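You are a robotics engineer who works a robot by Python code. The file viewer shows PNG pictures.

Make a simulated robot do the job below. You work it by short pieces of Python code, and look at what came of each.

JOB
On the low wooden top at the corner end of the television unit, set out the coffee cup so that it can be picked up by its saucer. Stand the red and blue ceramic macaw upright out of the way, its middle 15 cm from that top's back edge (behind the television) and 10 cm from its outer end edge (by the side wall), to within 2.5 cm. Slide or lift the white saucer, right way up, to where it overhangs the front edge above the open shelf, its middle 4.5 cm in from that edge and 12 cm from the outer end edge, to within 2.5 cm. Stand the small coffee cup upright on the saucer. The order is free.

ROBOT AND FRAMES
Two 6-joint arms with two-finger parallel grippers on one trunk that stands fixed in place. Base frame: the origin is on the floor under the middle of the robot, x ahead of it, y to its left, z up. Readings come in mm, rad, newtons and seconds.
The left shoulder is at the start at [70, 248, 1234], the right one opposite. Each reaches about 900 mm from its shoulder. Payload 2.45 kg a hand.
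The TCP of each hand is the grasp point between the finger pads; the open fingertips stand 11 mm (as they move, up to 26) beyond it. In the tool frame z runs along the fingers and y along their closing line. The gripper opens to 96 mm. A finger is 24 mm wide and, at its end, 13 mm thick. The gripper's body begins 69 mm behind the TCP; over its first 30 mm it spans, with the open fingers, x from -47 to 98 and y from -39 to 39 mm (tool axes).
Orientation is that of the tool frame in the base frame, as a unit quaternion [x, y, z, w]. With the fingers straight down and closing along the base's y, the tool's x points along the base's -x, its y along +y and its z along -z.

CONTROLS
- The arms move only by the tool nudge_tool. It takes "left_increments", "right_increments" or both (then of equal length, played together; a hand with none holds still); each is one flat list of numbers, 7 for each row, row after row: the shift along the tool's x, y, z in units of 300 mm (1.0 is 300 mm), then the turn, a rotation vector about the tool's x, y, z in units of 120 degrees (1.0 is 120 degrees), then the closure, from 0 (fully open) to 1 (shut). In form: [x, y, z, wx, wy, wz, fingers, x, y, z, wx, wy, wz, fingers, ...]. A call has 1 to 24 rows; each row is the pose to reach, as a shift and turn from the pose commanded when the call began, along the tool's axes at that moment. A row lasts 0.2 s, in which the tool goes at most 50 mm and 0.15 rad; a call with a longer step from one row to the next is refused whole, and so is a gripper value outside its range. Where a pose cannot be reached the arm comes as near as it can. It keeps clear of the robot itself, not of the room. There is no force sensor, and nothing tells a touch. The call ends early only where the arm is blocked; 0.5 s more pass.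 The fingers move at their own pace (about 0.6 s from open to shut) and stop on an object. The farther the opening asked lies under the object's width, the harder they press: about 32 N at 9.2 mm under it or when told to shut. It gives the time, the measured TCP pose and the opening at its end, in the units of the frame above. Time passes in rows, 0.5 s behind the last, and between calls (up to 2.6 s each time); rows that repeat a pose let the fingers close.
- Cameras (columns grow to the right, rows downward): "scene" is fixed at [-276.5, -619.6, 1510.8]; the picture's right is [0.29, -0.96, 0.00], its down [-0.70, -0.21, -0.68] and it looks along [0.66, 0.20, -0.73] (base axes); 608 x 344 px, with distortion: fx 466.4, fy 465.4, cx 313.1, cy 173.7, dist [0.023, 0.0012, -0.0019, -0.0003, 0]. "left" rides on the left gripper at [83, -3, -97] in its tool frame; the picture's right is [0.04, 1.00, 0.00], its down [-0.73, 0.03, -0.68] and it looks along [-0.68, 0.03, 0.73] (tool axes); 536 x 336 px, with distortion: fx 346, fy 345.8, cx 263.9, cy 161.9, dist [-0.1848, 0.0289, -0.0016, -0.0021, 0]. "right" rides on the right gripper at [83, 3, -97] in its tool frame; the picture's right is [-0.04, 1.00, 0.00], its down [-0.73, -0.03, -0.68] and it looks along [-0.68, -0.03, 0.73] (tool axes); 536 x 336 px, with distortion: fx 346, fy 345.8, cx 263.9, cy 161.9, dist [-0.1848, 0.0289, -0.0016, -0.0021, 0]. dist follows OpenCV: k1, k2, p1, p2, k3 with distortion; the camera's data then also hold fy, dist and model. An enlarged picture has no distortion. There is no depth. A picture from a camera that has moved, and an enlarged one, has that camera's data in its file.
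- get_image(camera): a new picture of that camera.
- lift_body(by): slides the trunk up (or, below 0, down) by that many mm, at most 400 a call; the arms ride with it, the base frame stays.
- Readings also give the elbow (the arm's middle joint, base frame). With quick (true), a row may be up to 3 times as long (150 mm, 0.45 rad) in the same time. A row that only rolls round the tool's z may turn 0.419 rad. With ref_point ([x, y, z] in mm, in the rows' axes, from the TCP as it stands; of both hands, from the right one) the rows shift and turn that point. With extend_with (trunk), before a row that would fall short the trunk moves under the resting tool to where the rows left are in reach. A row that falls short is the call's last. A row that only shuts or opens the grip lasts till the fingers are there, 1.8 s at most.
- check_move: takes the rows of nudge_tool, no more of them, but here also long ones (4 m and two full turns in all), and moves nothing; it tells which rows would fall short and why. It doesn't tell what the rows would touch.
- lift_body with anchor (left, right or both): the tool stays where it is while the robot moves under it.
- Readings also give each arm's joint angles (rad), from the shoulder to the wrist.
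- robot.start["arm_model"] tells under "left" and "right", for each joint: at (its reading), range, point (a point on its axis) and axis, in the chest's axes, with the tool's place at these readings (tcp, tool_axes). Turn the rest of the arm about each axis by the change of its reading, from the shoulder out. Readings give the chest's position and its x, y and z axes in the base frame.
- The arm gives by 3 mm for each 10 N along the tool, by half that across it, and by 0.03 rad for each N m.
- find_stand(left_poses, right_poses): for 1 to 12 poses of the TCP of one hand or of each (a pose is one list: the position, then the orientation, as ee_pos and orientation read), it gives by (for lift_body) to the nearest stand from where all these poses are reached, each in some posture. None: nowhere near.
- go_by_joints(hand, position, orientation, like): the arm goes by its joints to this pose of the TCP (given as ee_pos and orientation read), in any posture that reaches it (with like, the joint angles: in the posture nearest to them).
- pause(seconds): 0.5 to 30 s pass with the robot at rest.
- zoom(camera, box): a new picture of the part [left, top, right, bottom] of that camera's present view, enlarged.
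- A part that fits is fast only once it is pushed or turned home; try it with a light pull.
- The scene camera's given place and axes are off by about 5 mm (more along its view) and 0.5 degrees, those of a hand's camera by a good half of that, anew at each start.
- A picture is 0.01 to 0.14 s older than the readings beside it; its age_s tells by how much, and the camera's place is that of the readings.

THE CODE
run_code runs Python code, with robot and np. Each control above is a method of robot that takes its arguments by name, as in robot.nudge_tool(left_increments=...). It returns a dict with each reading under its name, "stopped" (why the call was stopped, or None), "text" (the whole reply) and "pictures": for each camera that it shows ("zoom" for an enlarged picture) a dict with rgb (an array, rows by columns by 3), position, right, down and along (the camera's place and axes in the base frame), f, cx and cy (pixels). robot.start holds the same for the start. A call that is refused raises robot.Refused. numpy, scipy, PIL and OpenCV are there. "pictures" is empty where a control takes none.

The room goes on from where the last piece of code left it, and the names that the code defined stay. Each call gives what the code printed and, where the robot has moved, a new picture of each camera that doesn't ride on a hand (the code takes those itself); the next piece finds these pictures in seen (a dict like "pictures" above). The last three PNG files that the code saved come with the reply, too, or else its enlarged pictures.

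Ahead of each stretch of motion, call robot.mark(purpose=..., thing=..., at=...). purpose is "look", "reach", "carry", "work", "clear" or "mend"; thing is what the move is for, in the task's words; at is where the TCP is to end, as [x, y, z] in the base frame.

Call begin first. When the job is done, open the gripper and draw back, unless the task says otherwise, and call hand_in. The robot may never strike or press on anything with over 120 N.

Request:
begin()

```text
The code runs in /workdir/runs/start0.
t: 0.0
left_ee_pos: [446.8, 246.5, 785.4]
left_orientation: [0.001, 1.0, 0.001, 0.0]
left_opening: 95.8
left_joint angles: [1.843, 0.002, 0.0, 1.93, 0.0, 0.089, 0.0]
left_elbow: [441.3, 249.3, 1306.6]
right_ee_pos: [320.9, -453.1, 862.4]
right_orientation: [0.002, 1.0, 0.001, 0.0]
right_opening: 95.9
right_joint angles: [2.424, 1.377, 0.0, 2.241, 1.189, 0.92, -2.267]
right_elbow: [141.2, -616.1, 1269.4]
trunk travel left (down, up): [-719.0, 121.0]
chest position: [4.4, -0.7, 1234.5]
chest axes: [[1.0, -0.0004, -0.0031], [0.0004, 1.0, 0.0015], [0.0031, -0.0015, 1.0]]
at 0 s; pictures: scene
```

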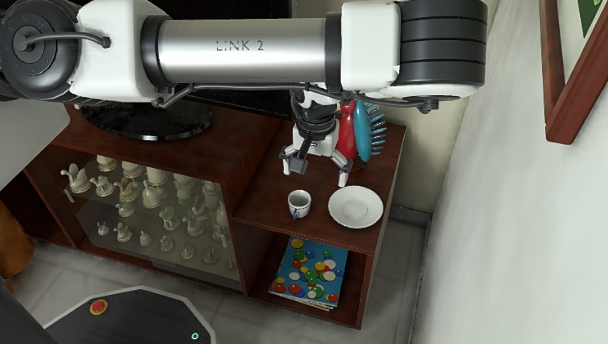

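```python
import numpy as np, cv2, json
from PIL import Image
print(robot.start.keys())
for k,v in robot.start.items():
    if k not in('pictures','text'): print(k,v)
s=robot.start['pictures']['scene']; print({k:v for k,v in s.items() if k!='rgb'})
z=robot.zoom(camera='scene',box=[220,80,440,280])
print(z.keys()); print({k:v for k,v in z['pictures']['zoom'].items() if k!='rgb'}, z['pictures']['zoom']['rgb'].shape)
Image.fromarray(z['pictures']['zoom']['rgb']).save('z0.png')
r=robot.get_image(camera='right'); print({k:v for k,v in r['pictures']['right'].items() if k!='rgb'})
Image.fromarray(r['pictures']['right']['rgb']).resize((1072,672),Image.LANCZOS).save('r0.png')
l=robot.get_image(camera='left')
Image.fromarray(l['pictures']['left']['rgb']).save('l0.png')
```

```text
dict_keys(['stopped', 'text', 't', 'left_ee_pos', 'left_orientation', 'left_opening', 'left_joint angles', 'left_elbow', 'right_ee_pos', 'right_orientation', 'right_opening', 'right_joint angles', 'right_elbow', 'trunk travel left (down, up)', 'chest position', 'chest axes', 'pictures', 'arm_model'])
stopped None
t 0.0
left_ee_pos [446.8, 246.5, 785.4]
left_orientation [0.001, 1.0, 0.001, 0.0]
left_opening 95.8
left_joint angles [1.843, 0.002, 0.0, 1.93, 0.0, 0.089, 0.0]
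left_elbow [441.3, 249.3, 1306.6]
right_ee_pos [320.9, -453.1, 862.4]
right_orientation [0.002, 1.0, 0.001, 0.0]
right_opening 95.9
right_joint angles [2.424, 1.377, 0.0, 2.241, 1.189, 0.92, -2.267]
right_elbow [141.2, -616.1, 1269.4]
trunk travel left (down, up) [-719.0, 121.0]
chest position [4.4, -0.7, 1234.5]
chest axes [[1.0, -0.0004, -0.0031], [0.0004, 1.0, 0.0015], [0.0031, -0.0015, 1.0]]
arm_model {'left': {'at': [1.84342, 0.00157, 0.0, 1.93121, -0.0007, 0.08971, -0.00087], 'range': [[-1.15192, 2.96706], [-0.40143, 2.56563], [0.0, 0.0], [0.03491, 2.51327], [-2.86234, 2.86234], [-2.00713, 2.00713], [-3.00197, 3.00197]], 'point': [[66.1, 177.7, 0.2], [66.1, 250.0, 0.1], [174.6, 250.3, 30.8], [436.1, 250.7, 72.6], [458.6, 250.6, -29.2], [440.7, 250.2, -240.1], [441.0, 250.1, -295.1]], 'axis': [[0.0, -1.0, 0.0015], [-0.2723, 0.0014, 0.9622], [0.0, 0.0, 0.0], [-0.0015, 1.0, -0.0019], [0.0844, 0.002, 0.9964], [0.0008, -1.0, 0.002], [-0.0052, 0.002, 1.0]], 'slides': [False, False, False, False, False, False, False], 'tcp': [441.8, 249.8, -446.7], 'tool_axes': [[-1.0, 0.0, -0.0052], [0.0, 1.0, -0.002], [0.0052, -0.002, -1.0]]}, 'right': {'at': [2.42461, 1.37706, 0.0, 2.2417, 1.18892, 0.92014, -2.26683], 'range': [[-1.15192, 2.96706], [-0.40143, 2.56563], [0.0, 0.0], [0.03491, 2.51327], [-2.86234, 2.86234], [-2.00713, 2.00713], [-3.00197, 3.00197]], 'point': [[66.1, -174.1, 0.7], [66.1, -246.4, 0.8], [80.3, -357.0, 17.4], [136.9, -615.1, 35.7], [205.7, -578.3, -33.5], [314.4, -449.4, -161.4], [314.7, -449.5, -216.4]], 'axis': [[0.0, -1.0, 0.0015], [0.7558, -0.001, -0.6548], [0.0, 0.0, 0.0], [0.6426, 0.1935, 0.7414], [0.5136, 0.6092, -0.6042], [-0.7671, 0.6415, -0.0053], [0.0052, -0.0019, -1.0]], 'slides': [False, False, False, False, False, False, False], 'tcp': [315.4, -449.8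, -367.9], 'tool_axes': [[-1.0, 0.0005, -0.0052], [0.0005, 1.0, -0.0019], [0.0052, -0.0019, -1.0]]}}
{'position': array([-276.5, -619.6, 1510.8]), 'right': array([ 0.2874, -0.9578,  0.    ]), 'down': array([-0.6987, -0.2097, -0.684 ]), 'along': array([ 0.6552,  0.1966, -0.7295]), 'f': 466.4, 'cx': 313.1, 'cy': 173.7, 'fy': 465.4, 'dist': array([ 0.023 ,  0.0012, -0.0019, -0.0003,  0.    ]), 'model': 'radial', 'age_s': 0.084}
dict_keys(['stopped', 'text', '1.73 times; it has an f, cx and cy of its own', 'pictures'])
{'position': array([-276.5, -619.6, 1510.8]), 'right': array([ 0.2874, -0.9578,  0.    ]), 'down': array([-0.6987, -0.2097, -0.684 ]), 'along': array([ 0.6552,  0.1966, -0.7295]), 'f': 805.3, 'cx': 274.9, 'cy': 161.7, 'age_s': 0.084} (346, 608, 3)
{'position': array([ 238. , -448.4,  959.9]), 'right': array([0.0417, 0.9992, 0.001 ]), 'down': array([ 0.7342, -0.0313,  0.6783]), 'along': array([ 0.6777, -0.0277, -0.7348]), 'f': 346.0, 'cx': 263.9, 'cy': 161.9, 'fy': 345.8, 'dist': array([-0.1848,  0.0289, -0.0016, -0.0021,  0.    ]), 'model': 'radial', 'age_s': 0.046}
at 0 s; pictures: z0.png, r0.png, l0.png
```

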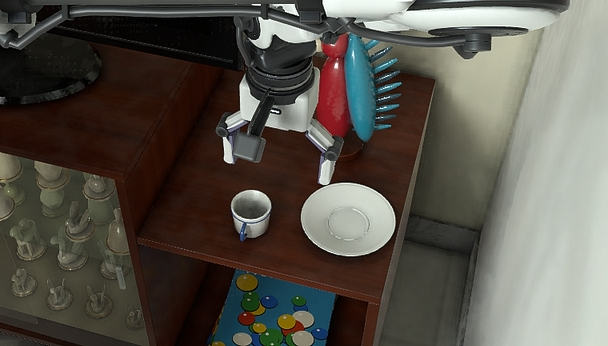

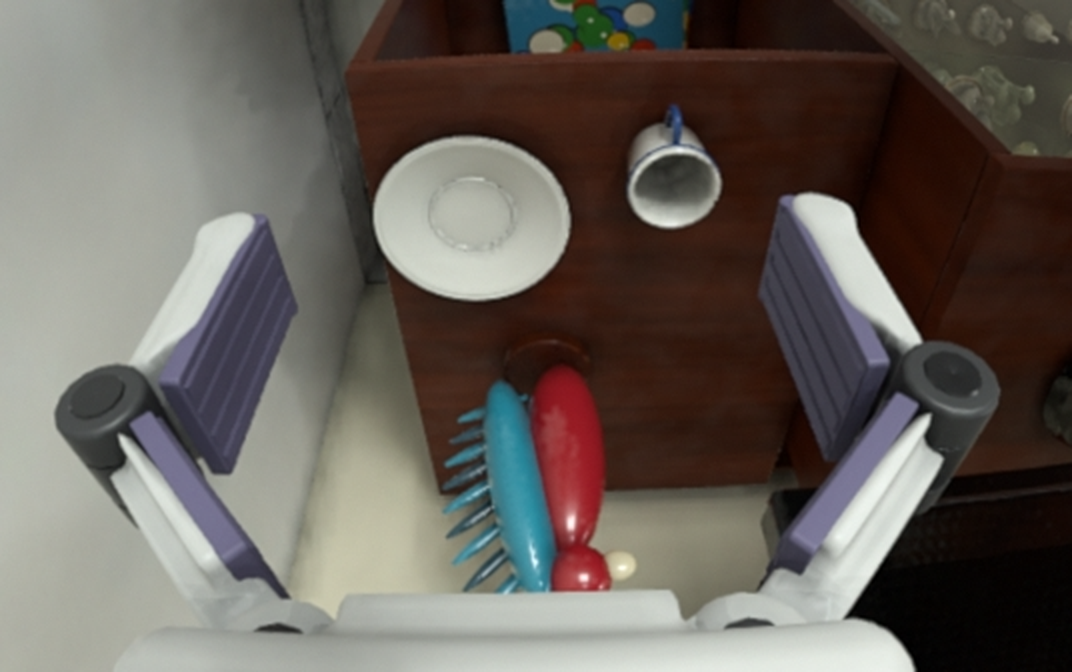

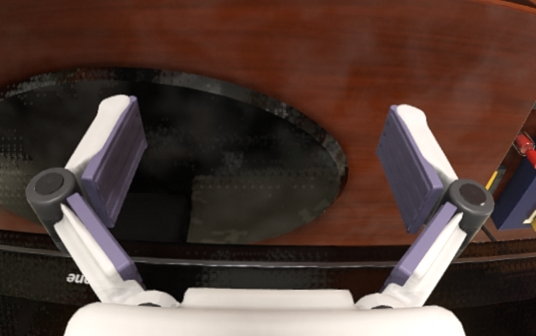

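```python
def ray(p,u,v):
    fx=p['f']; fy=p.get('fy',fx)
    d=p.get('dist',None)
    if d is not None:
        K=np.array([[fx,0,p['cx']],[0,fy,p['cy']],[0,0,1]])
        xy=cv2.undistortPointsIter(np.array([[[u,v]]],float),K,np.array(d,float),None,None,(3,100,1e-9))[0,0]
    else:
        xy=np.array([(u-p['cx'])/fx,(v-p['cy'])/fy])
    r=np.array(p['along'])+xy[0]*np.array(p['right'])+xy[1]*np.array(p['down'])
    return np.array(p['position'],float), r/np.linalg.norm(r)
def proj(p,X):
    X=np.atleast_2d(X)-np.array(p['position'])
    c=np.stack([X@p['right'],X@p['down'],X@p['along']],1)
    fx=p['f']; fy=p.get('fy',fx)
    K=np.array([[fx,0,p['cx']],[0,fy,p['cy']],[0,0,1]])
    d=np.array(p.get('dist',np.zeros(5)),float)
    return cv2.projectPoints(c,np.zeros(3),np.zeros(3),K,d)[0][:,0]
def onz(p,u,v,z):
    o,r=ray(p,u,v); return o+r*(z-o[2])/r[2]
def tri(*obs):
    A=np.zeros((3,3));b=np.zeros(3);rs=[]
    for p,u,v in obs:
        o,r=ray(p,u,v);M=np.eye(3)-np.outer(r,r);A+=M;b+=M@o;rs.append((o,M))
    X=np.linalg.solve(A,b)
    return X,[round(float(np.linalg.norm(M@(X-o))),1) for o,M in rs]
def zoom(cam,box,name=None,scale=2):
    z=robot.zoom(camera=cam,box=box)['pictures']['zoom']
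    if name: save(z,name,scale)
    return z
def save(p,name,scale=2):
    im=Image.fromarray(p['rgb']); im=im.resize((im.width*scale,im.height*scale),Image.LANCZOS); im.save(name)
np.set_printoptions(precision=1,suppress=True)
S0=robot.start['pictures']['scene']; R0=r['pictures']['right']
zs1=zoom('scene',[220,170,400,270],'a.png')
zs2=zoom('scene',[270,85,420,190],'b.png')
zr1=zoom('right',[160,15,460,175],'c.png')
for z in (zs1,zs2,zr1): print(z['rgb'].shape,z['f'],z['cx'],z['cy'])
```

```text
(346, 608, 3) 1576.3 314.2 15.8
(346, 608, 3) 1534.7 199.0 291.7
(332, 536, 3) 563.8 177.8 287.8
at 0 s; pictures: a.png, b.png, c.png
```

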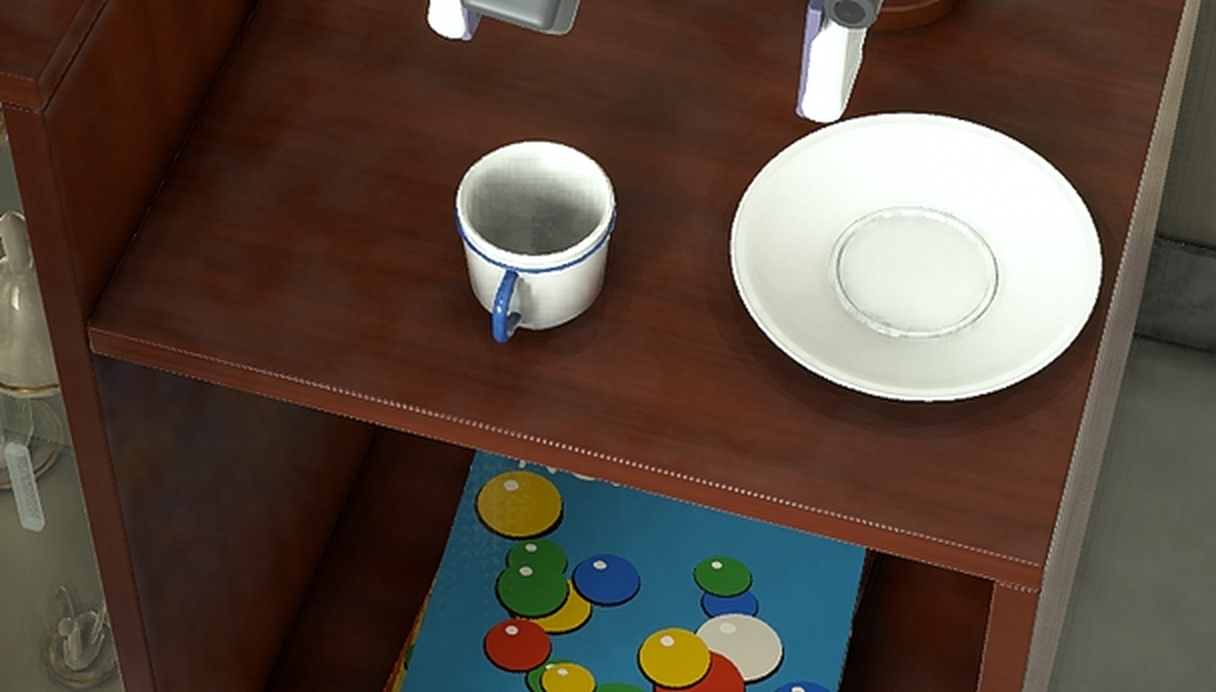

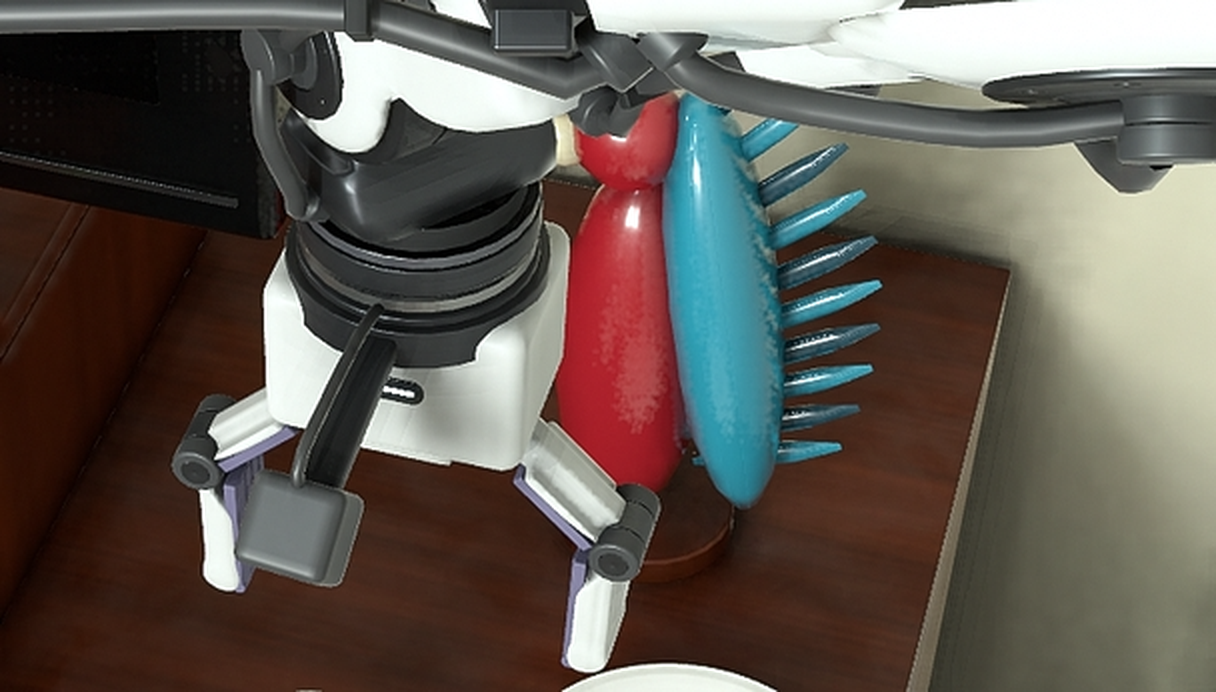

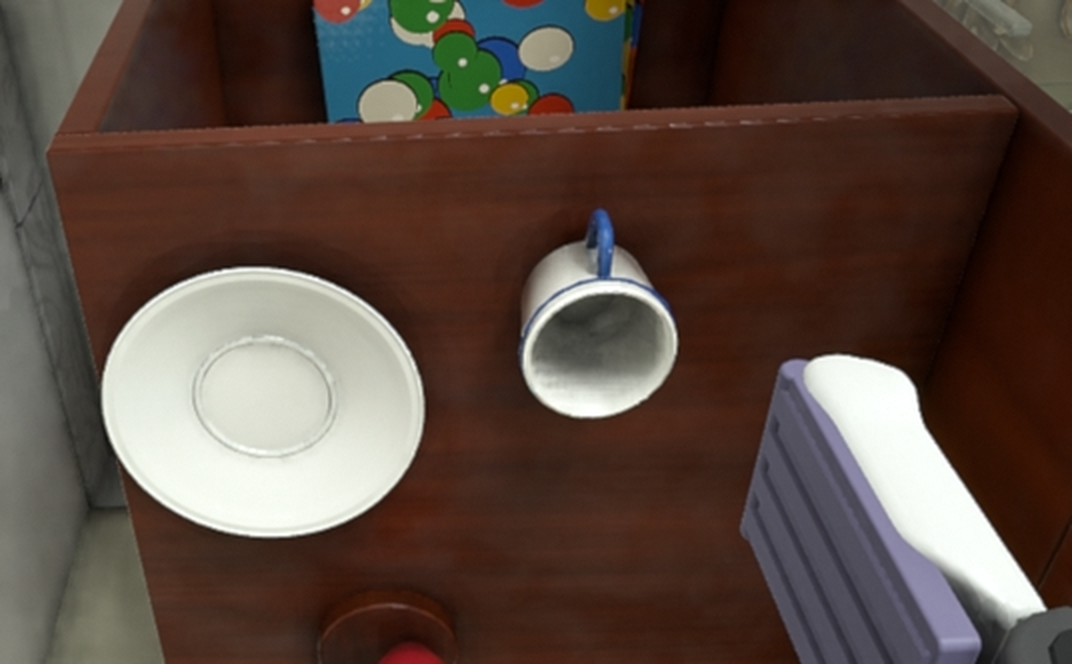

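```python
def P(p,U,V,s=2): return (p,(U+.5)/s-.5,(V+.5)/s-.5)
print('front outer', tri(P(zs1,1042,565),P(zr1,50,152)))
print('front inner', tri(P(zs1,90,326),P(zr1,1016,110)))
print('back outer', tri(P(zs2,1010,269),P(R0,441,493)))
print('cup rim', tri(P(zs1,536,199),P(zr1,601,352)))
print('saucer ring', tri(P(zs1,915,272),P(zr1,264,396)))
print('saucer rim', tri(P(zs1,916,256),P(zr1,263,402)))
print('handle', tri(P(zs1,502,320),P(zr1,602,222)))
zr2=zoom('right',[200,155,340,305],'a.png')
zr3=zoom('right',[200,180,460,310],'b.png')
```

```text
front outer (array([ 416.4, -579.3,  498.1]), [4.2, 4.2])
front inner (array([ 428.4, -175.9,  476.3]), [0.7, 0.7])
back outer (array([ 913.6, -577.9,  510.8]), [0.6, 0.6])
cup rim (array([ 502.1, -349.8,  534. ]), [2.9, 2.9])
saucer ring (array([ 527.6, -501.6,  515.5]), [3.6, 3.6])
saucer rim (array([ 523. , -501.3,  529.4]), [2.3, 2.3])
handle (array([ 448.7, -352.7,  520.9]), [3.1, 3.1])
at 0 s; pictures: a.png, b.png
```

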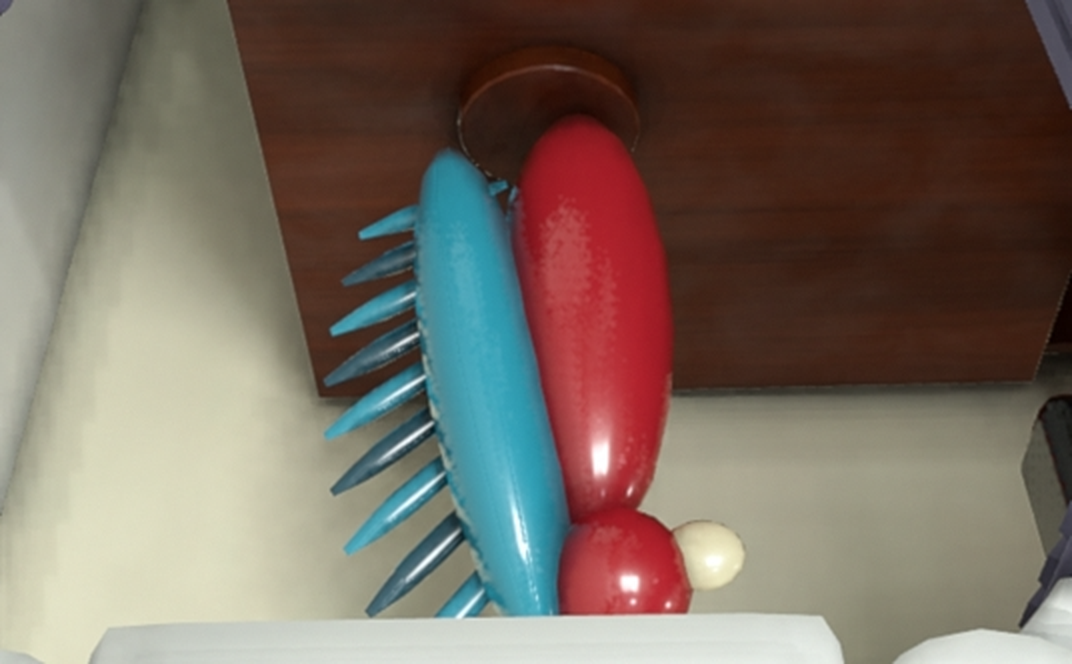

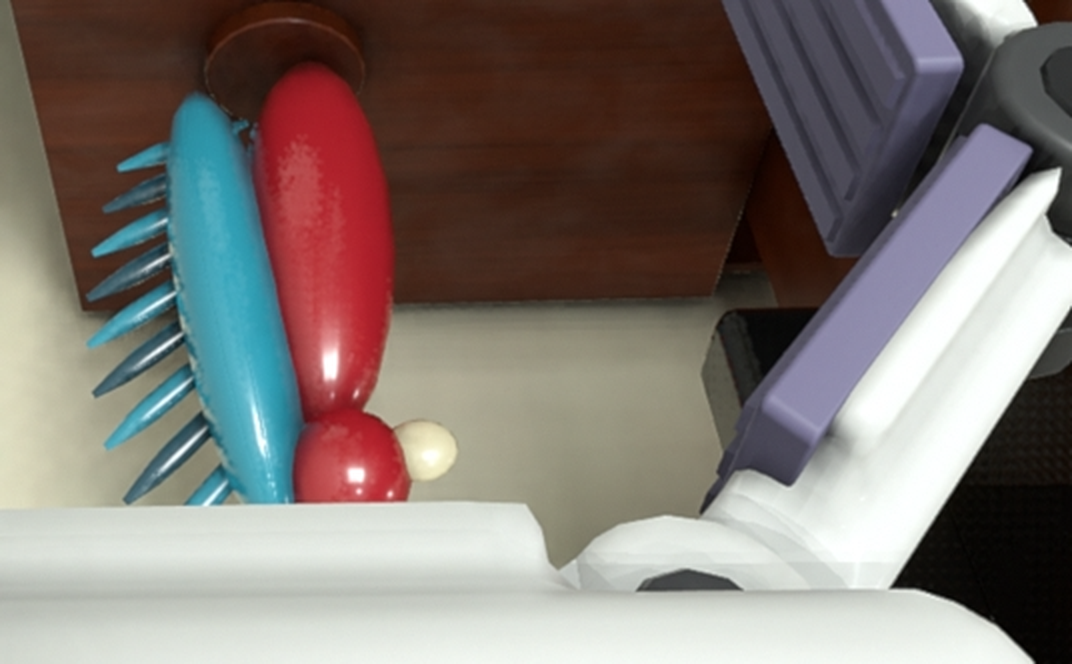

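```python
zs3=zoom('scene',[310,230,440,344],'a.png')
zs4=zoom('scene',[60,60,330,220],'b.png')
zs5=zoom('scene',[340,0,608,344],'c.png')
for z in (480,490,500,510):
    print(z,'scene',[onz(*P(zs1,1042,565),z)[:2],onz(*P(zs1,90,326),z)[:2],onz(*P(zs2,1010,269),z)[:2]])
    print(z,'hand ',[onz(*P(zr1,50,152),z)[:2],onz(*P(zr1,1016,110),z)[:2],onz(*P(zr2,319,397),z)[:2],onz(*P(zr2,1034,379),z)[:2]])
```

```text
480 scene [array([ 424.5, -576.1]), array([ 426.4, -176.8]), array([ 949.4, -576.9])]
480 hand  [array([ 427.1, -587.6]), array([ 426.5, -178.8]), array([ 966.3, -588.2]), array([ 965.8, -176.4])]
490 scene [array([ 417.7, -576.5]), array([ 419.6, -181.1]), array([ 937.5, -577.3])]
490 hand  [array([ 423.2, -584.7]), array([ 422.6, -184.4]), array([ 951.1, -585.3]), array([ 950.6, -182. ])]
500 scene [array([ 410.9, -577. ]), array([ 412.8, -185.4]), array([ 925.6, -577.8])]
500 hand  [array([ 419.3, -581.8]), array([ 418.7, -190. ]), array([ 935.9, -582.4]), array([ 935.5, -187.7])]
510 scene [array([ 404.1, -577.4]), array([ 406. , -189.7]), array([ 913.8, -578.2])]
510 hand  [array([ 415.3, -578.9]), array([ 414.8, -195.6]), array([ 920.8, -579.5]), array([ 920.3, -193.4])]
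at 0 s; pictures: a.png, b.png, c.png
```

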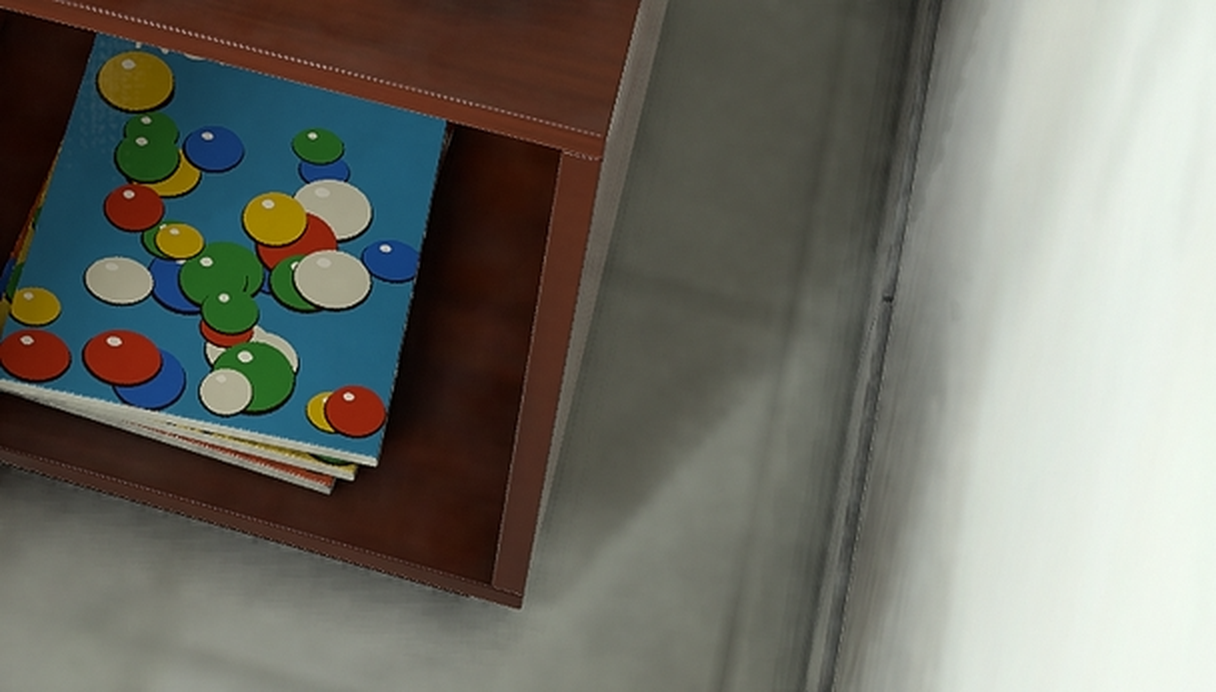

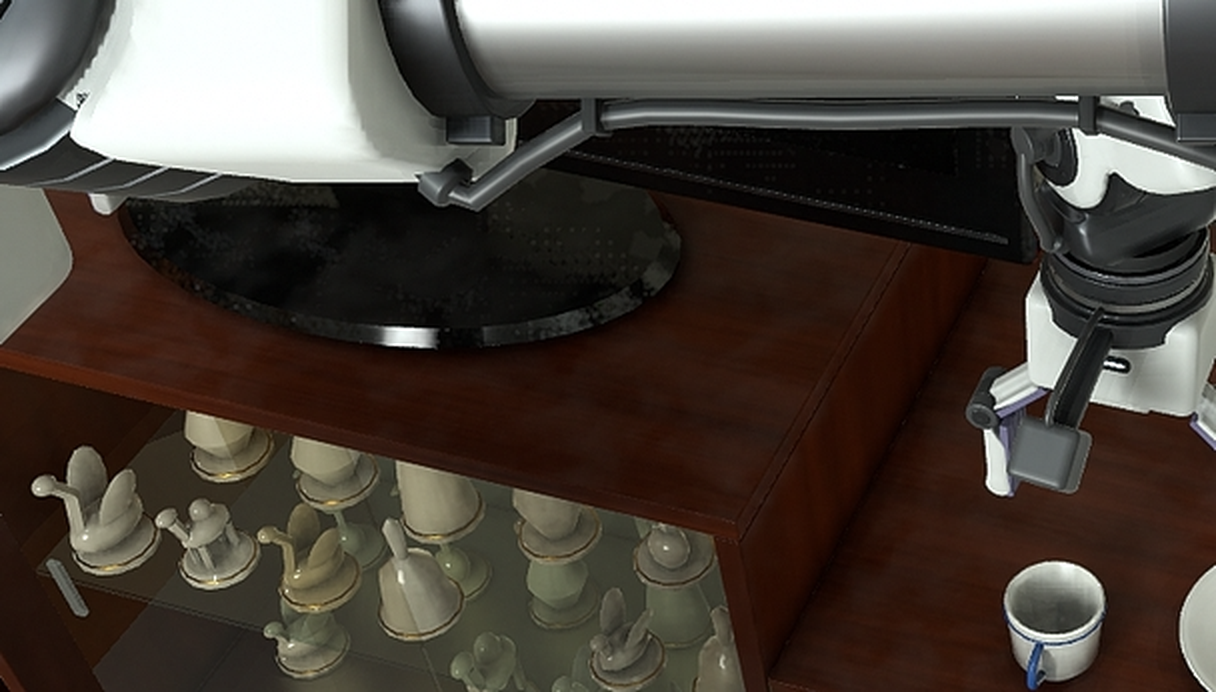

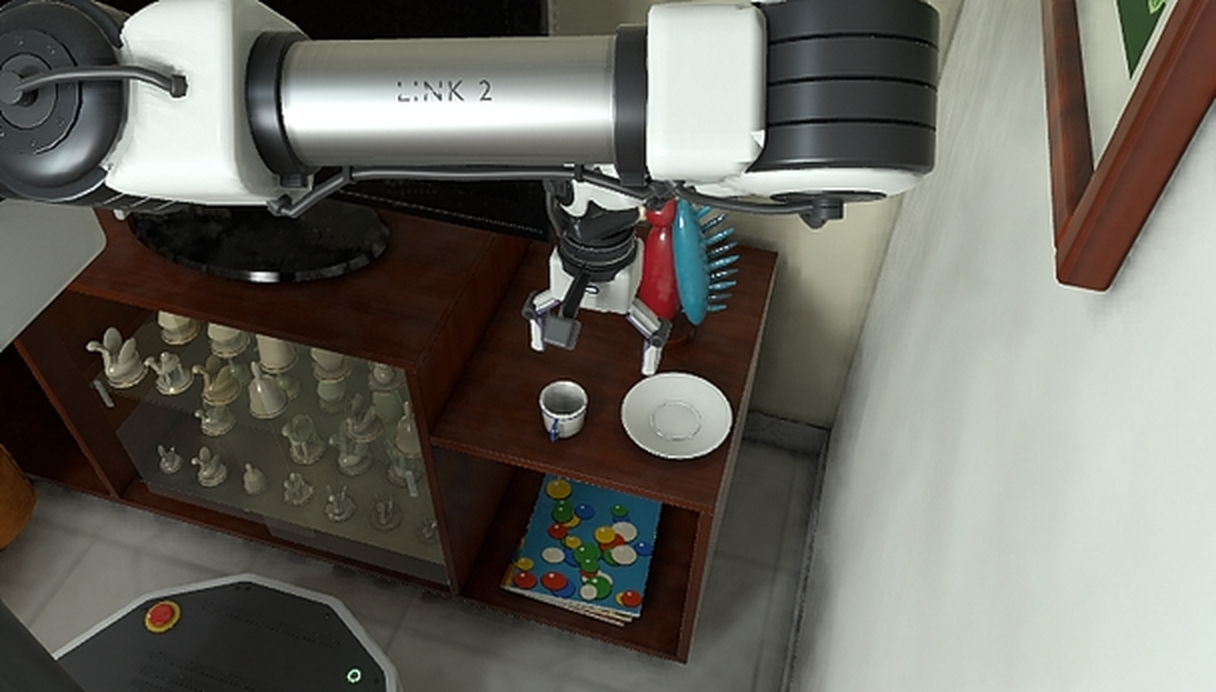

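```python
for z in (0,40,60,80,100): print(z,onz(*P(zs3,522,608),z))
print('wall-floor',onz(*P(zs3,808,650),0),onz(*P(zs3,900,100),0), 'skirt top',onz(*P(zs3,835,680),80))
print('floor corner',onz(*P(zs5,818,455),0), onz(*P(zs5,828,432),80), tri(P(zs5,828,432),P(zr1,88,508)))
def onx(p,u,v,x):
    o,r=ray(p,u,v); return o+r*(x-o[0])/r[0]
def ony(p,u,v,y):
    o,r=ray(p,u,v); return o+r*(y-o[1])/r[1]
print('high top front corner', tri(P(zs4,738,524),P(R0,989,154)), onx(*P(zs4,738,524),418), onx(*P(R0,989,154),419))
print('macaw head',tri(P(zs2,629,140),P(zr2,625,572)))
print('macaw neck',tri(P(zs2,630,189),P(zr2,604,508)))
print('wing bottom',tri(P(zs2,744,507),P(zr2,449,151)))
for a,b in zip([(841,446),(859,408),(872,369),(879,327),(881,285),(877,240),(864,194),(847,147)],[(360,236),(343,281),(331,332),(326,382),(326,435),(333,492),(347,551),(368,613)]):
    print('feather',tri(P(zs2,*a),P(zr2,*b)))
print('base top centre', onz(*P(zr2,549,125),512), onz(*P(zr2,457,125),512), onz(*P(zr2,640,125),512), onz(*P(zr2,549,65),512), onz(*P(zr2,549,46),500))
print('saucer',[onz(*P(zr1,*q),520) for q in [(101,400),(425,402),(255,266),(270,538)]])
print('saucer',[onz(*P(zs1,*q),520) for q in [(730,250),(1102,262),(905,113),(925,401)]])
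print('cup',[onz(*P(zr1,*q),555) for q in [(523,358),(677,345),(600,284),(595,418)]])
print('cup',[onz(*P(zs1,*q),555) for q in [(456,200),(616,200),(536,141),(536,261)]])
```

```text
0 [ 431.7 -574.7    0. ]
40 [ 413.  -575.9   40. ]
60 [ 403.6 -576.4   60. ]
80 [ 394.2 -577.    80. ]
100 [ 384.9 -577.6  100. ]
wall-floor [ 453.5 -731.1    0. ] [ 832.3 -731.4    0. ] skirt top [ 402.8 -741.1   80. ]
floor corner [ 931.3 -729.     0. ] [ 928.2 -734.6   80. ] (array([ 908. , -732.9,  114.7]), [7.0, 7.0])
high top front corner (array([ 429.4, -174.8,  619.2]), [4.0, 4.0]) [ 418.  -181.5  639. ] [ 419.  -188.5  631.3]
macaw head (array([ 678. , -429.5,  737. ]), [0.1, 0.1])
macaw neck (array([ 664.2, -434.7,  723.1]), [1.0, 1.0])
wing bottom (array([ 678.9, -491.6,  549.8]), [3.1, 3.1])
feather (array([ 696.8, -528.1,  579.6]), [2.4, 2.4])
feather (array([ 698.4, -533.2,  601.6]), [1.8, 1.8])
feather (array([ 697.9, -536. ,  625.9]), [2.1, 2.1])
feather (array([ 700.2, -536.2,  647.2]), [1.6, 1.6])
feather (array([ 700.7, -534.2,  669.5]), [1.6, 1.6])
feather (array([ 701.3, -529.8,  692.1]), [1.5, 1.5])
feather (array([ 698.6, -522.4,  716.1]), [1.0, 1.0])
feather (array([ 697.2, -513.4,  738.8]), [0.7, 0.7])
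base top centre [ 709.4 -449.4  512. ] [ 707.6 -490.2  512. ] [ 711.1 -409.   512. ] [ 672.3 -448.5  512. ] [ 672.5 -448.3  500. ]
saucer [array([ 527.6, -578.6,  520. ]), array([ 535.1, -428.4,  520. ]), array([ 463.4, -500.3,  520. ]), array([ 615.2, -508.2,  520. ])]
saucer [array([ 509.4, -426.5,  520. ]), array([ 546.5, -571.8,  520. ]), array([ 602.1, -477.2,  520. ]), array([ 458.4, -519.1,  520. ])]
cup [array([ 491.4, -389.4,  555. ]), array([ 487.9, -326.5,  555. ]), array([ 458.9, -361. ,  555. ]), array([ 522.8, -356.5,  555. ])]
cup [array([ 475. , -322.6,  555. ]), array([ 493.2, -383.3,  555. ]), array([ 513.6, -343.5,  555. ]), array([ 454.6, -362.5,  555. ])]
at 0 s; pictures: none, as the robot has not moved
```

```python
from scipy.spatial.transform import Rotation as Rot, Slerp
from scipy.optimize import least_squares
np.set_printoptions(precision=2,suppress=True)
print('TV corner',tri(P(zs2,275,237),P(zr3,720,313)), [onx(*P(zs2,275,237),x) for x in (620,660,700)], [onx(*P(zr3,720,313),x) for x in (620,660,700)])
AM=robot.start['arm_model']
def fk(q,side='right',chest=np.array([4.4,-0.7,1234.5])):
    m=AM[side]; pts=np.array(m['point']+[m['tcp']],float); ax=np.array(m['axis'],float); T=np.array(m['tool_axes'],float).T
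    for i in range(7):
        if i==2: continue
        Rr=Rot.from_rotvec(ax[i]/np.linalg.norm(ax[i])*(q[i]-m['at'][i])).as_matrix()
        pts[i+1:]=(pts[i+1:]-pts[i])@Rr.T+pts[i]; ax[i+1:]=ax[i+1:]@Rr.T; T=Rr@T
    return pts+chest,T
def ik(p,Rm,q0,dz=0,side='right'):
    ch=np.array([4.4,-0.7,1234.5+dz]); rg=np.array(AM[side]['range']); idx=[0,1,3,4,5,6]
    def f(x):
        q=np.zeros(7);q[idx]=x; pts,T=fk(q,side,ch)
        return np.r_[pts[-1]-p,200*Rot.from_matrix(T@Rm.T).as_rotvec()]
    s=least_squares(f,np.clip(np.array(q0)[idx],rg[idx,0]+1e-3,rg[idx,1]-1e-3),bounds=(rg[idx,0],rg[idx,1]))
    q=np.zeros(7);q[idx]=s.x
    return q,np.linalg.norm(s.fun),fk(q,side,ch)[0]
RD=np.diag([-1.,1,-1])
def ori(yaw,tilt=0,roll=0):
    # yaw about vertical; tilt swings fingers forward (away from the camera side); roll swings about tool x
    return Rot.from_euler('z',yaw,degrees=True).as_matrix()@Rot.from_euler('y',-tilt,degrees=True).as_matrix()@RD@Rot.from_euler('x',roll,degrees=True).as_matrix()
cmd={'p':np.array(robot.start['right_ee_pos']),'R':Rot.from_quat(robot.start['right_orientation']).as_matrix(),'g':0.0}
last=robot.start
from scipy.interpolate import PchipInterpolator
def plan(wps,v=40,w=0.12,n=None,hold=0):
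    # wps: list of (pos,R,grip); smooth path with eased ends
    ps=[cmd['p']]+[np.array(a[0],float) for a in wps]; Rs=[cmd['R']]+[a[1] for a in wps]; gs=[cmd['g']]+[a[2] for a in wps]
    d=[max(np.linalg.norm(ps[i+1]-ps[i])/v,Rot.from_matrix(Rs[i].T@Rs[i+1]).magnitude()/w,1e-3) for i in range(len(wps))]
    s=np.r_[0,np.cumsum(d)]
    if n is None: n=int(np.ceil(s[-1]*1.2))+1
    t=np.arange(1,n+1)/n
    a=0.17; e=np.where(t<a,t*t/(2*a),np.where(t>1-a,1-a-(1-t)**2/(2*a),t-a/2))/(1-a)
    ss=np.clip(e*s[-1],0,s[-1])
    pp=PchipInterpolator(s,np.array(ps))(ss); RR=Slerp(s,Rot.from_matrix(np.array(Rs)))(ss).as_matrix(); gg=np.interp(ss,s,gs)
    out=list(zip(pp,RR,gg)); return out+[out[-1]]*hold
def rows(path):
    o=[]
    for p,Rm,g in path:
        o+=list(cmd['R'].T@(p-cmd['p'])/300)+list(Rot.from_matrix(cmd['R'].T@Rm).as_rotvec()/np.radians(120))+[float(np.clip(g,0,1))]
    return [float(x) for x in o]
def show(res):
    global last
    last=res
    Rm=Rot.from_quat(res['right_orientation']).as_matrix()
    print('t',res['t'],'stopped',res['stopped'],'pos',res['right_ee_pos'],'err',np.array(res['right_ee_pos'])-cmd['p'],'rot err',np.degrees(Rot.from_matrix(Rm@cmd['R'].T).as_rotvec()),'open',res['right_opening'])
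    print(' q',res['right_joint angles'],'elbow',res['right_elbow'],'chest',res['chest position'],'left',res['left_ee_pos'])
def run(path):
    res=robot.nudge_tool(right_increments=rows(path))
    cmd['p'],cmd['R'],cmd['g']=path[-1]
    show(res); return res
def check(path): print(len(path),'rows:',robot.check_move(right_increments=rows(path))['text'])
def pic(cam='right',name=None,scale=2):
    p=robot.get_image(camera=cam)['pictures'][cam]
    if name: save(p,name,scale)
    return p
q=robot.start['right_joint angles']
for p,Rm,dz in [((430,-400,880),ori(-22),0),((540,-360,885),ori(-45,0),0),((540,-360,885),ori(-45,0),-140),((540,-360,885),ori(-45,0),-280),((700,-435,745),ori(-65,35),-280),((780,-466,745),ori(-55,35),-280),((605,-545,515),ori(-31,15),-280),((535,-503,515),ori(-31,15),-280),((500,-352,535),ori(0,0),-280),((465,-461,545),ori(0,0),-280)]:
    q,e,pts=ik(np.array(p),Rm,q,dz); print(p,dz,'q',q,'err %.1f'%e,'elbow',pts[3].round(),'wrist',pts[5].round())
path=plan([((540,-360,885),ori(-45,0),0)]); check(path)
```

```text
TV corner (array([ 577.62, -317.27,  741.3 ]), [3.4, 3.4]) [array([ 620.  , -298.47,  701.65]), array([ 660.  , -284.14,  665.55]), array([ 700.  , -269.82,  629.45])] [array([ 620.  , -305.01,  715.2 ]), array([ 660.  , -290.  ,  689.57]), array([ 700.  , -274.98,  663.95])]
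(430, -400, 880) 0 q [ 2.16  0.61  0.    2.03  1.68  0.33 -1.84] err 0.0 elbow [ 343. -463. 1380.] wrist [ 430. -400. 1087.]
(540, -360, 885) 0 q [ 2.05  0.31  0.    1.69  2.74  0.36 -2.25] err 0.0 elbow [ 402. -362. 1372.] wrist [ 540. -360. 1092.]
(540, -360, 885) -140 q [ 2.37  0.34  0.    1.78  2.71  0.61 -2.24] err 0.0 elbow [ 338. -371. 1330.] wrist [ 540. -360. 1092.]
(540, -360, 885) -280 q [ 2.63  0.31  0.    1.7   2.8   0.94 -2.31] err 0.0 elbow [ 272. -363. 1252.] wrist [ 540. -360. 1092.]
(700, -435, 745) -280 q [ 2.08  0.16  0.    1.3   2.11  0.69 -1.37] err 0.0 elbow [ 408. -309. 1112.] wrist [ 650. -328.  914.]
(780, -466, 745) -280 q [ 1.88  0.2   0.    0.83  2.4   0.72 -1.9 ] err 0.0 elbow [ 430. -322. 1041.] wrist [ 712. -369.  914.]
(605, -545, 515) -280 q [ 1.71  0.54  0.    1.17  2.86  0.26 -2.88] err 0.8 elbow [ 394. -440.  969.] wrist [ 559. -517.  715.]
(535, -503, 515) -280 q [ 1.83  0.59  0.    1.56  1.34  0.13 -1.41] err 0.0 elbow [ 380. -456. 1007.] wrist [ 489. -476.  714.]
(500, -352, 535) -280 q [ 1.9   0.3   0.    1.75  2.55  0.17 -2.84] err 0.0 elbow [ 420. -359. 1044.] wrist [ 500. -352.  742.]
(465, -461, 545) -280 q [ 1.97  0.65  0.    1.74  2.15  0.29 -2.78] err 0.0 elbow [ 358. -474. 1045.] wrist [ 465. -461.  752.]
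9 rows: every row is in reach
at 0 s; pictures: scene
```

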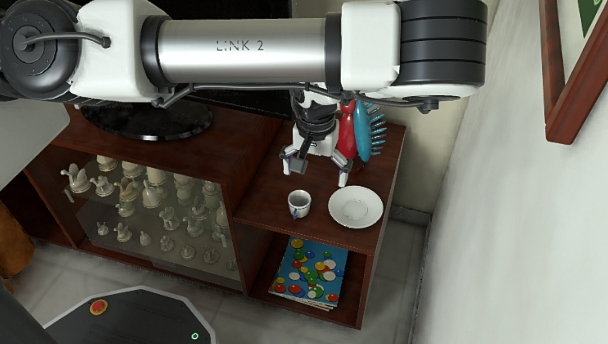

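```python
L0=l['pictures']['left']; print({k:v for k,v in L0.items() if k!='rgb'})
def bright(p,name,g=0.45,scale=2):
    im=(255*(p['rgb']/255.)**g).astype(np.uint8)
    Image.fromarray(im).resize((im.shape[1]*scale,im.shape[0]*scale),Image.LANCZOS).save(name)
bright(L0,'a.png')
zs6=zoom('scene',[130,0,330,130]); bright(zs6,'b.png')
zr4=zoom('right',[360,200,536,336]); bright(zr4,'c.png')
```

```text
{'position': array([364.2, 243.7, 883.4]), 'right': array([-0.04,  1.  ,  0.  ]), 'down': array([0.73, 0.03, 0.68]), 'along': array([ 0.68,  0.03, -0.74]), 'f': 346.0, 'cx': 263.9, 'cy': 161.9, 'fy': 345.8, 'dist': array([-0.18,  0.03, -0.  , -0.  ,  0.  ]), 'model': 'radial', 'age_s': 0.045}
at 0 s; pictures: a.png, b.png, c.png
```

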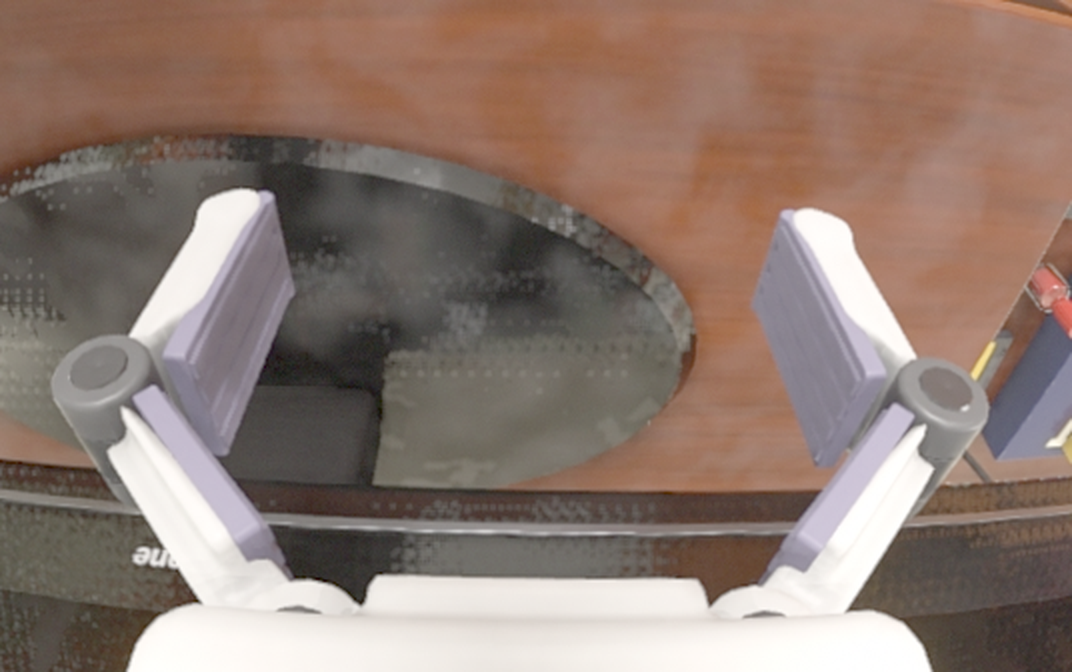

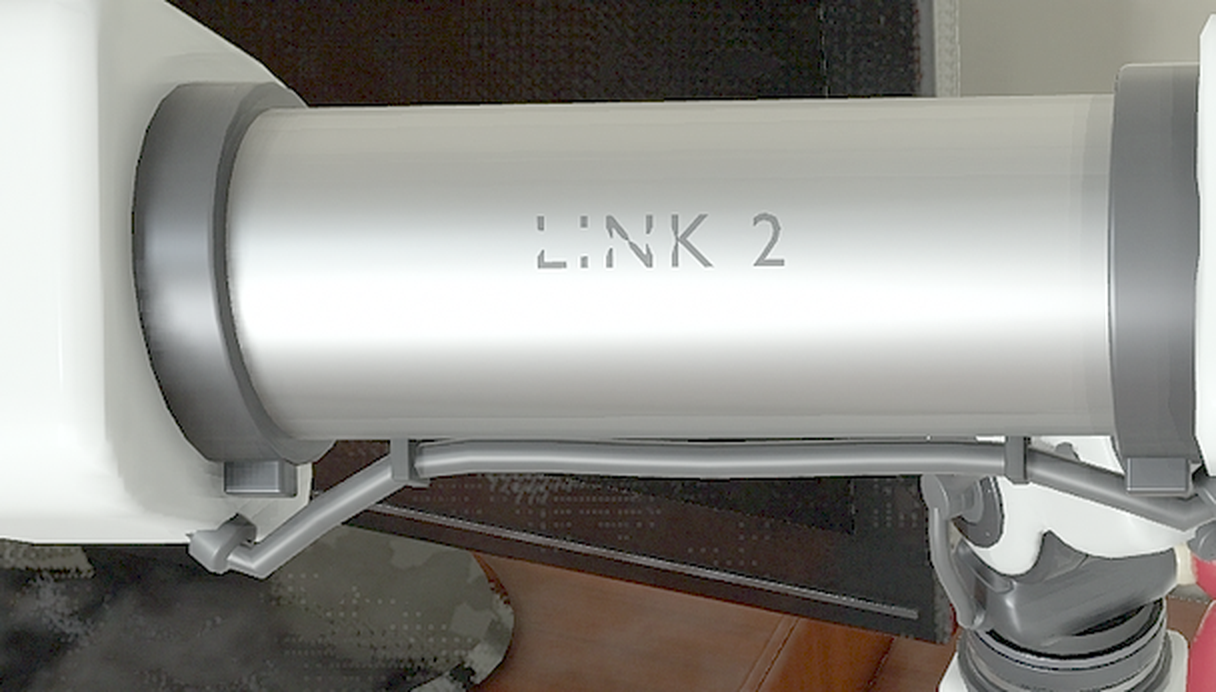

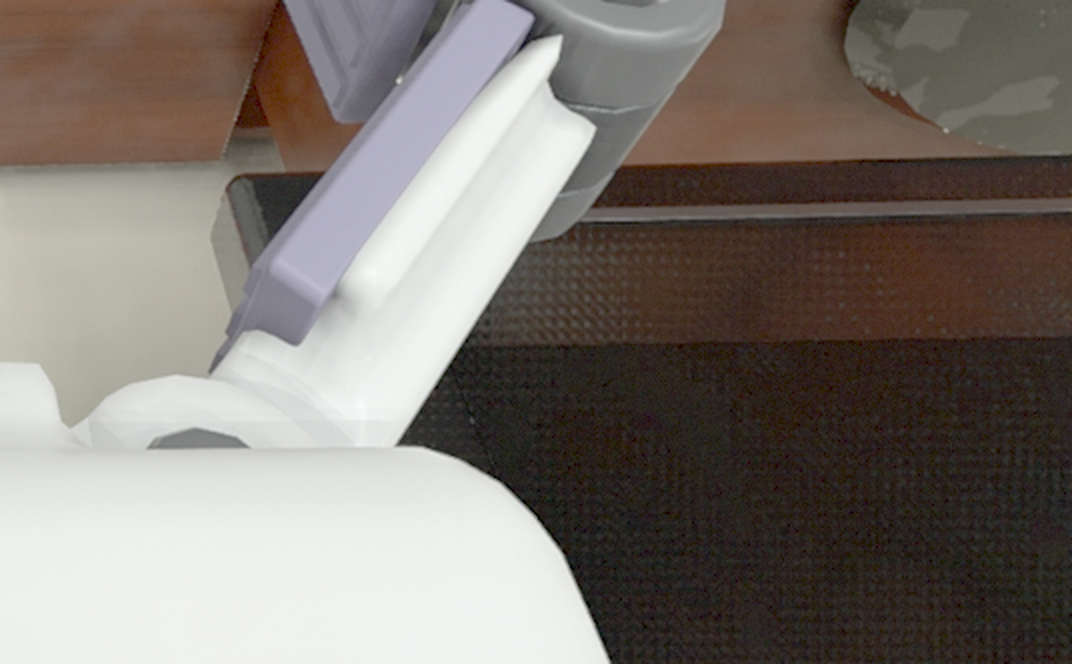

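```python
for x in (560,580,600,620,640,660):
    print(x,'L',onx(*P(L0,536,490),x),onx(*P(L0,800,492),x),'S',onx(*P(zs6,935,641),x),onx(*P(zs6,400,537),x),'R',onx(*P(zr4,235,177),x),onx(*P(zr4,1050,156),x))
print('foot L',[onz(*P(L0,*q),635) for q in [(250,134),(697,345),(530,485)]])
print('foot S',[onz(*P(zs4,*q),635) for q in [(400,347),(683,240),(125,215)]])
print('high top front L',onz(*P(L0,1000,6),635))
print('TV edge up',onx(*P(zs6,921,20),620),onx(*P(zs6,960,20),660),onx(*P(zr4,211,235),660))
```

```text
560 L [560.   254.39 752.63] [560.   346.88 753.52] S [ 560.   -313.04  754.87] [560.   -37.6  753.82] R [ 560.   -325.6   753.53] [560.   -94.52 753.09]
580 L [580.   255.48 739.27] [580.   357.42 740.25] S [ 580.   -305.71  736.8 ] [580.   -23.69 735.72] R [ 580.   -317.97  740.71] [580.   -72.54 740.25]
600 L [600.   256.57 725.92] [600.   367.96 726.98] S [ 600.   -298.38  718.72] [600.    -9.77 717.62] R [ 600.   -310.35  727.89] [600.   -50.56 727.4 ]
620 L [620.   257.66 712.56] [620.   378.5  713.72] S [ 620.   -291.05  700.65] [620.     4.14 699.52] R [ 620.   -302.72  715.08] [620.   -28.58 714.56]
640 L [640.   258.76 699.2 ] [640.   389.03 700.45] S [ 640.   -283.72  682.58] [640.    18.06 681.43] R [ 640.   -295.09  702.26] [640.    -6.6  701.71]
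660 L [660.   259.85 685.84] [660.   399.57 687.18] S [ 660.   -276.39  664.5 ] [660.    31.97 663.33] R [ 660.   -287.46  689.44] [660.    15.38 688.87]
foot L [array([493.03, 137.3 , 635.  ]), array([604.08, 339.79, 635.  ]), array([730.61, 259.95, 635.  ])]
foot S [array([499.79,  89.88, 635.  ]), array([648.91, -37.89, 635.  ]), array([563.54, 338.96, 635.  ])]
high top front L [420.47 428.31 635.  ]
TV edge up [ 620.   -296.66 1028.51] [ 660.   -299.59 1009.52] [ 660.   -302.77  713.67]
at 0 s; pictures: none, as the robot has not moved
```

```python
def lean(yaw,tau,az=0):
    ax=Rot.from_euler('z',az,degrees=True).apply([0,-1,0])
    return Rot.from_rotvec(ax*np.radians(tau)).as_matrix()@ori(yaw)
qB=np.array([2.2,0.6,0,1.8,-0.5,-0.5,-1.0])
q=qB
for p,Rm,dz in [((520,-480,880),lean(90,25),0),((520,-480,880),lean(90,25),-220),((655,-435,840),lean(90,25),-220),((700,-432,745),lean(90,25),-220),((785,-460,765),lean(90,25),-220),((785,-460,745),lean(90,25),-220),((735,-460,850),lean(90,25),-220),((590,-520,800),lean(30,15),-220),((605,-545,520),ori(-31,10),-220),((535,-503,520),ori(-31,10),-220),((500,-352,535),ori(0,0),-220),((465,-461,545),ori(0,0),-220)]:
    q,e,pts=ik(np.array(p),Rm,q,dz); print(p,dz,'q',q,'err %.1f'%e,'elbow',pts[3].round(),'wrist',pts[5].round())
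q0=np.array(robot.start['right_joint angles'])
q1,e,_=ik(np.array((520,-480,880)),lean(90,25),qB,0)
for t in np.linspace(0,1,9):
    pts,T=fk(q0+(q1-q0)*t); print(round(t,2),'tcp',pts[-1].round(),'z',T[:,2],'x',T[:,0],'elbow',pts[3].round())
```

```text
(520, -480, 880) 0 q [ 2.14  0.83  0.    1.86 -2.68 -0.22  0.29] err 0.0 elbow [ 301. -524. 1347.] wrist [ 433. -480. 1067.]
(520, -480, 880) -220 q [ 2.83  0.97  0.    1.97 -1.38 -0.66 -1.02] err 0.0 elbow [ 165. -557. 1208.] wrist [ 433. -480. 1067.]
(655, -435, 840) -220 q [ 2.35  0.48  0.    1.57 -0.48 -0.35 -1.57] err 0.0 elbow [ 329. -420. 1228.] wrist [ 568. -435. 1027.]
(700, -432, 745) -220 q [ 2.05  0.4   0.    1.34 -0.06 -0.28 -1.91] err 0.0 elbow [ 392. -392. 1150.] wrist [ 613. -432.  932.]
(785, -460, 765) -220 q [ 1.81  0.34  0.    0.72  0.11 -0.67 -1.99] err 0.0 elbow [ 421. -374. 1070.] wrist [ 698. -460.  952.]
(785, -460, 745) -220 q [ 1.77  0.34  0.    0.69  0.13 -0.66 -2.01] err 0.0 elbow [ 424. -373. 1055.] wrist [ 698. -460.  932.]
(735, -460, 850) -220 q [ 2.15  0.41  0.    1.12 -0.1  -0.58 -1.89] err 0.0 elbow [ 376. -395. 1179.] wrist [ 648. -460. 1037.]
(590, -520, 800) -220 q [ 2.35  0.71  0.    1.53 -0.66 -0.55 -0.58] err 0.0 elbow [ 294. -491. 1195.] wrist [ 537. -520.  999.]
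(605, -545, 520) -220 q [ 1.5   0.49  0.    0.9   0.06 -0.43  0.  ] err 0.0 elbow [ 399. -424.  961.] wrist [ 574. -527.  723.]
(535, -503, 520) -220 q [ 1.66  0.53  0.    1.36 -0.38 -0.12  0.39] err 0.0 elbow [ 397. -436. 1013.] wrist [ 504. -485.  723.]
(500, -352, 535) -220 q [ 1.74  0.27  0.    1.62 -0.37 -0.12  0.1 ] err 0.0 elbow [ 433. -348. 1047.] wrist [ 500. -352.  742.]
(465, -461, 545) -220 q [ 1.79  0.58  0.    1.62 -0.72 -0.18  0.14] err 0.0 elbow [ 385. -452. 1054.] wrist [ 465. -461.  752.]
0.0 tcp [ 320. -451.  866.] z [ 0. -0. -1.] x [-1.  0. -0.] elbow [ 141. -616. 1270.]
0.12 tcp [ 403. -487.  880.] z [ 0.36 -0.14 -0.92] x [-0.93 -0.06 -0.35] elbow [ 160. -610. 1286.]
0.25 tcp [ 471. -485.  910.] z [ 0.62 -0.09 -0.78] x [-0.78 -0.2  -0.6 ] elbow [ 179. -602. 1300.]
0.38 tcp [ 509. -454.  933.] z [ 0.74  0.09 -0.66] x [-0.6  -0.35 -0.72] elbow [ 199. -593. 1313.]
0.5 tcp [ 515. -418.  936.] z [ 0.71  0.29 -0.65] x [-0.46 -0.5  -0.73] elbow [ 219. -582. 1323.]
0.62 tcp [ 501. -400.  920.] z [ 0.57  0.4  -0.72] x [-0.36 -0.67 -0.65] elbow [ 239. -570. 1332.]
0.75 tcp [ 486. -411.  896.] z [ 0.42  0.35 -0.84] x [-0.25 -0.84 -0.48] elbow [ 260. -556. 1339.]
0.88 tcp [ 489. -445.  879.] z [ 0.36  0.18 -0.92] x [-0.13 -0.96 -0.24] elbow [ 281. -541. 1344.]
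1.0 tcp [ 520. -480.  880.] z [ 0.42  0.   -0.91] x [-0. -1. -0.] elbow [ 301. -524. 1347.]
at 0 s; pictures: none, as the robot has not moved
```

```python
W1=np.array((525,-460,880.)); RW1=lean(40,3)
q1,e,_=ik(W1,RW1,qB,0); print(q1,e, ik(W1,RW1,q1,-220)[0])
for t in np.linspace(0,1,9):
    pts,T=fk(q0+(q1-q0)*t); print(round(t,2),'tcp',pts[-1].round(),'z',T[:,2],'x',T[:,0],'elbow',pts[3].round())
```

```text
[ 2.07  0.59  0.    1.65 -0.69 -0.38 -0.59] 4.57354696719082e-13 [ 2.6   0.63  0.    1.72 -0.7  -0.86 -0.58]
0.0 tcp [ 320. -451.  866.] z [ 0. -0. -1.] x [-1.  0. -0.] elbow [ 141. -616. 1270.]
0.12 tcp [ 381. -482.  871.] z [ 0.21 -0.09 -0.97] x [-0.98  0.02 -0.22] elbow [ 168. -607. 1293.]
0.25 tcp [ 437. -496.  884.] z [ 0.39 -0.1  -0.92] x [-0.92 -0.03 -0.38] elbow [ 195. -594. 1313.]
0.38 tcp [ 483. -493.  896.] z [ 0.5  -0.04 -0.87] x [-0.86 -0.11 -0.49] elbow [ 223. -579. 1329.]
0.5 tcp [ 514. -478.  903.] z [ 0.53  0.06 -0.85] x [-0.82 -0.21 -0.53] elbow [ 252. -560. 1342.]
0.62 tcp [ 529. -459.  903.] z [ 0.48  0.15 -0.86] x [-0.8  -0.32 -0.5 ] elbow [ 281. -538. 1352.]
0.75 tcp [ 532. -447.  895.] z [ 0.36  0.19 -0.91] x [-0.8  -0.44 -0.41] elbow [ 308. -513. 1357.]
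0.88 tcp [ 528. -446.  886.] z [ 0.2   0.14 -0.97] x [-0.79 -0.56 -0.25] elbow [ 335. -486. 1359.]
1.0 tcp [ 525. -460.  880.] z [ 0.05  0.   -1.  ] x [-0.77 -0.64 -0.04] elbow [ 360. -456. 1358.]
at 0 s; pictures: none, as the robot has not moved
```

```python
robot.mark(purpose='reach',thing='red and blue ceramic macaw',at=[700,-432,745])
res=robot.go_by_joints(hand='right',position=W1.tolist(),orientation=Rot.from_matrix(RW1).as_quat().tolist(),like=q1.tolist())
cmd['p'],cmd['R']=W1.copy(),RW1.copy(); show(res)
res=robot.lift_body(by=-220,anchor='both'); show(res)
R1=pic('right','a.png')
```

```text
t 3.5 stopped None pos [525.9, -460.2, 879.4] err [ 0.9 -0.2 -0.6] rot err [ 0.38 -0.03 -0.11] open 95.9
 q [2.087, 0.599, 0.0, 1.672, -0.73, -0.377, -0.553] elbow [353.9, -458.6, 1357.4] chest [5.2, -1.3, 1233.0] left [446.8, 246.8, 785.4]
t 7.5 stopped None pos [524.5, -460.4, 881.4] err [-0.5 -0.4  1.4] rot err [ 0.42 -0.14 -0.11] open 95.9
 q [2.313, 0.648, 0.0, 1.745, -0.801, -0.552, -0.504] elbow [312.7, -475.6, 1331.8] chest [5.3, -1.7, 1154.2] left [447.2, 247.9, 786.1]
at 8 s; pictures: scene, a.png
```

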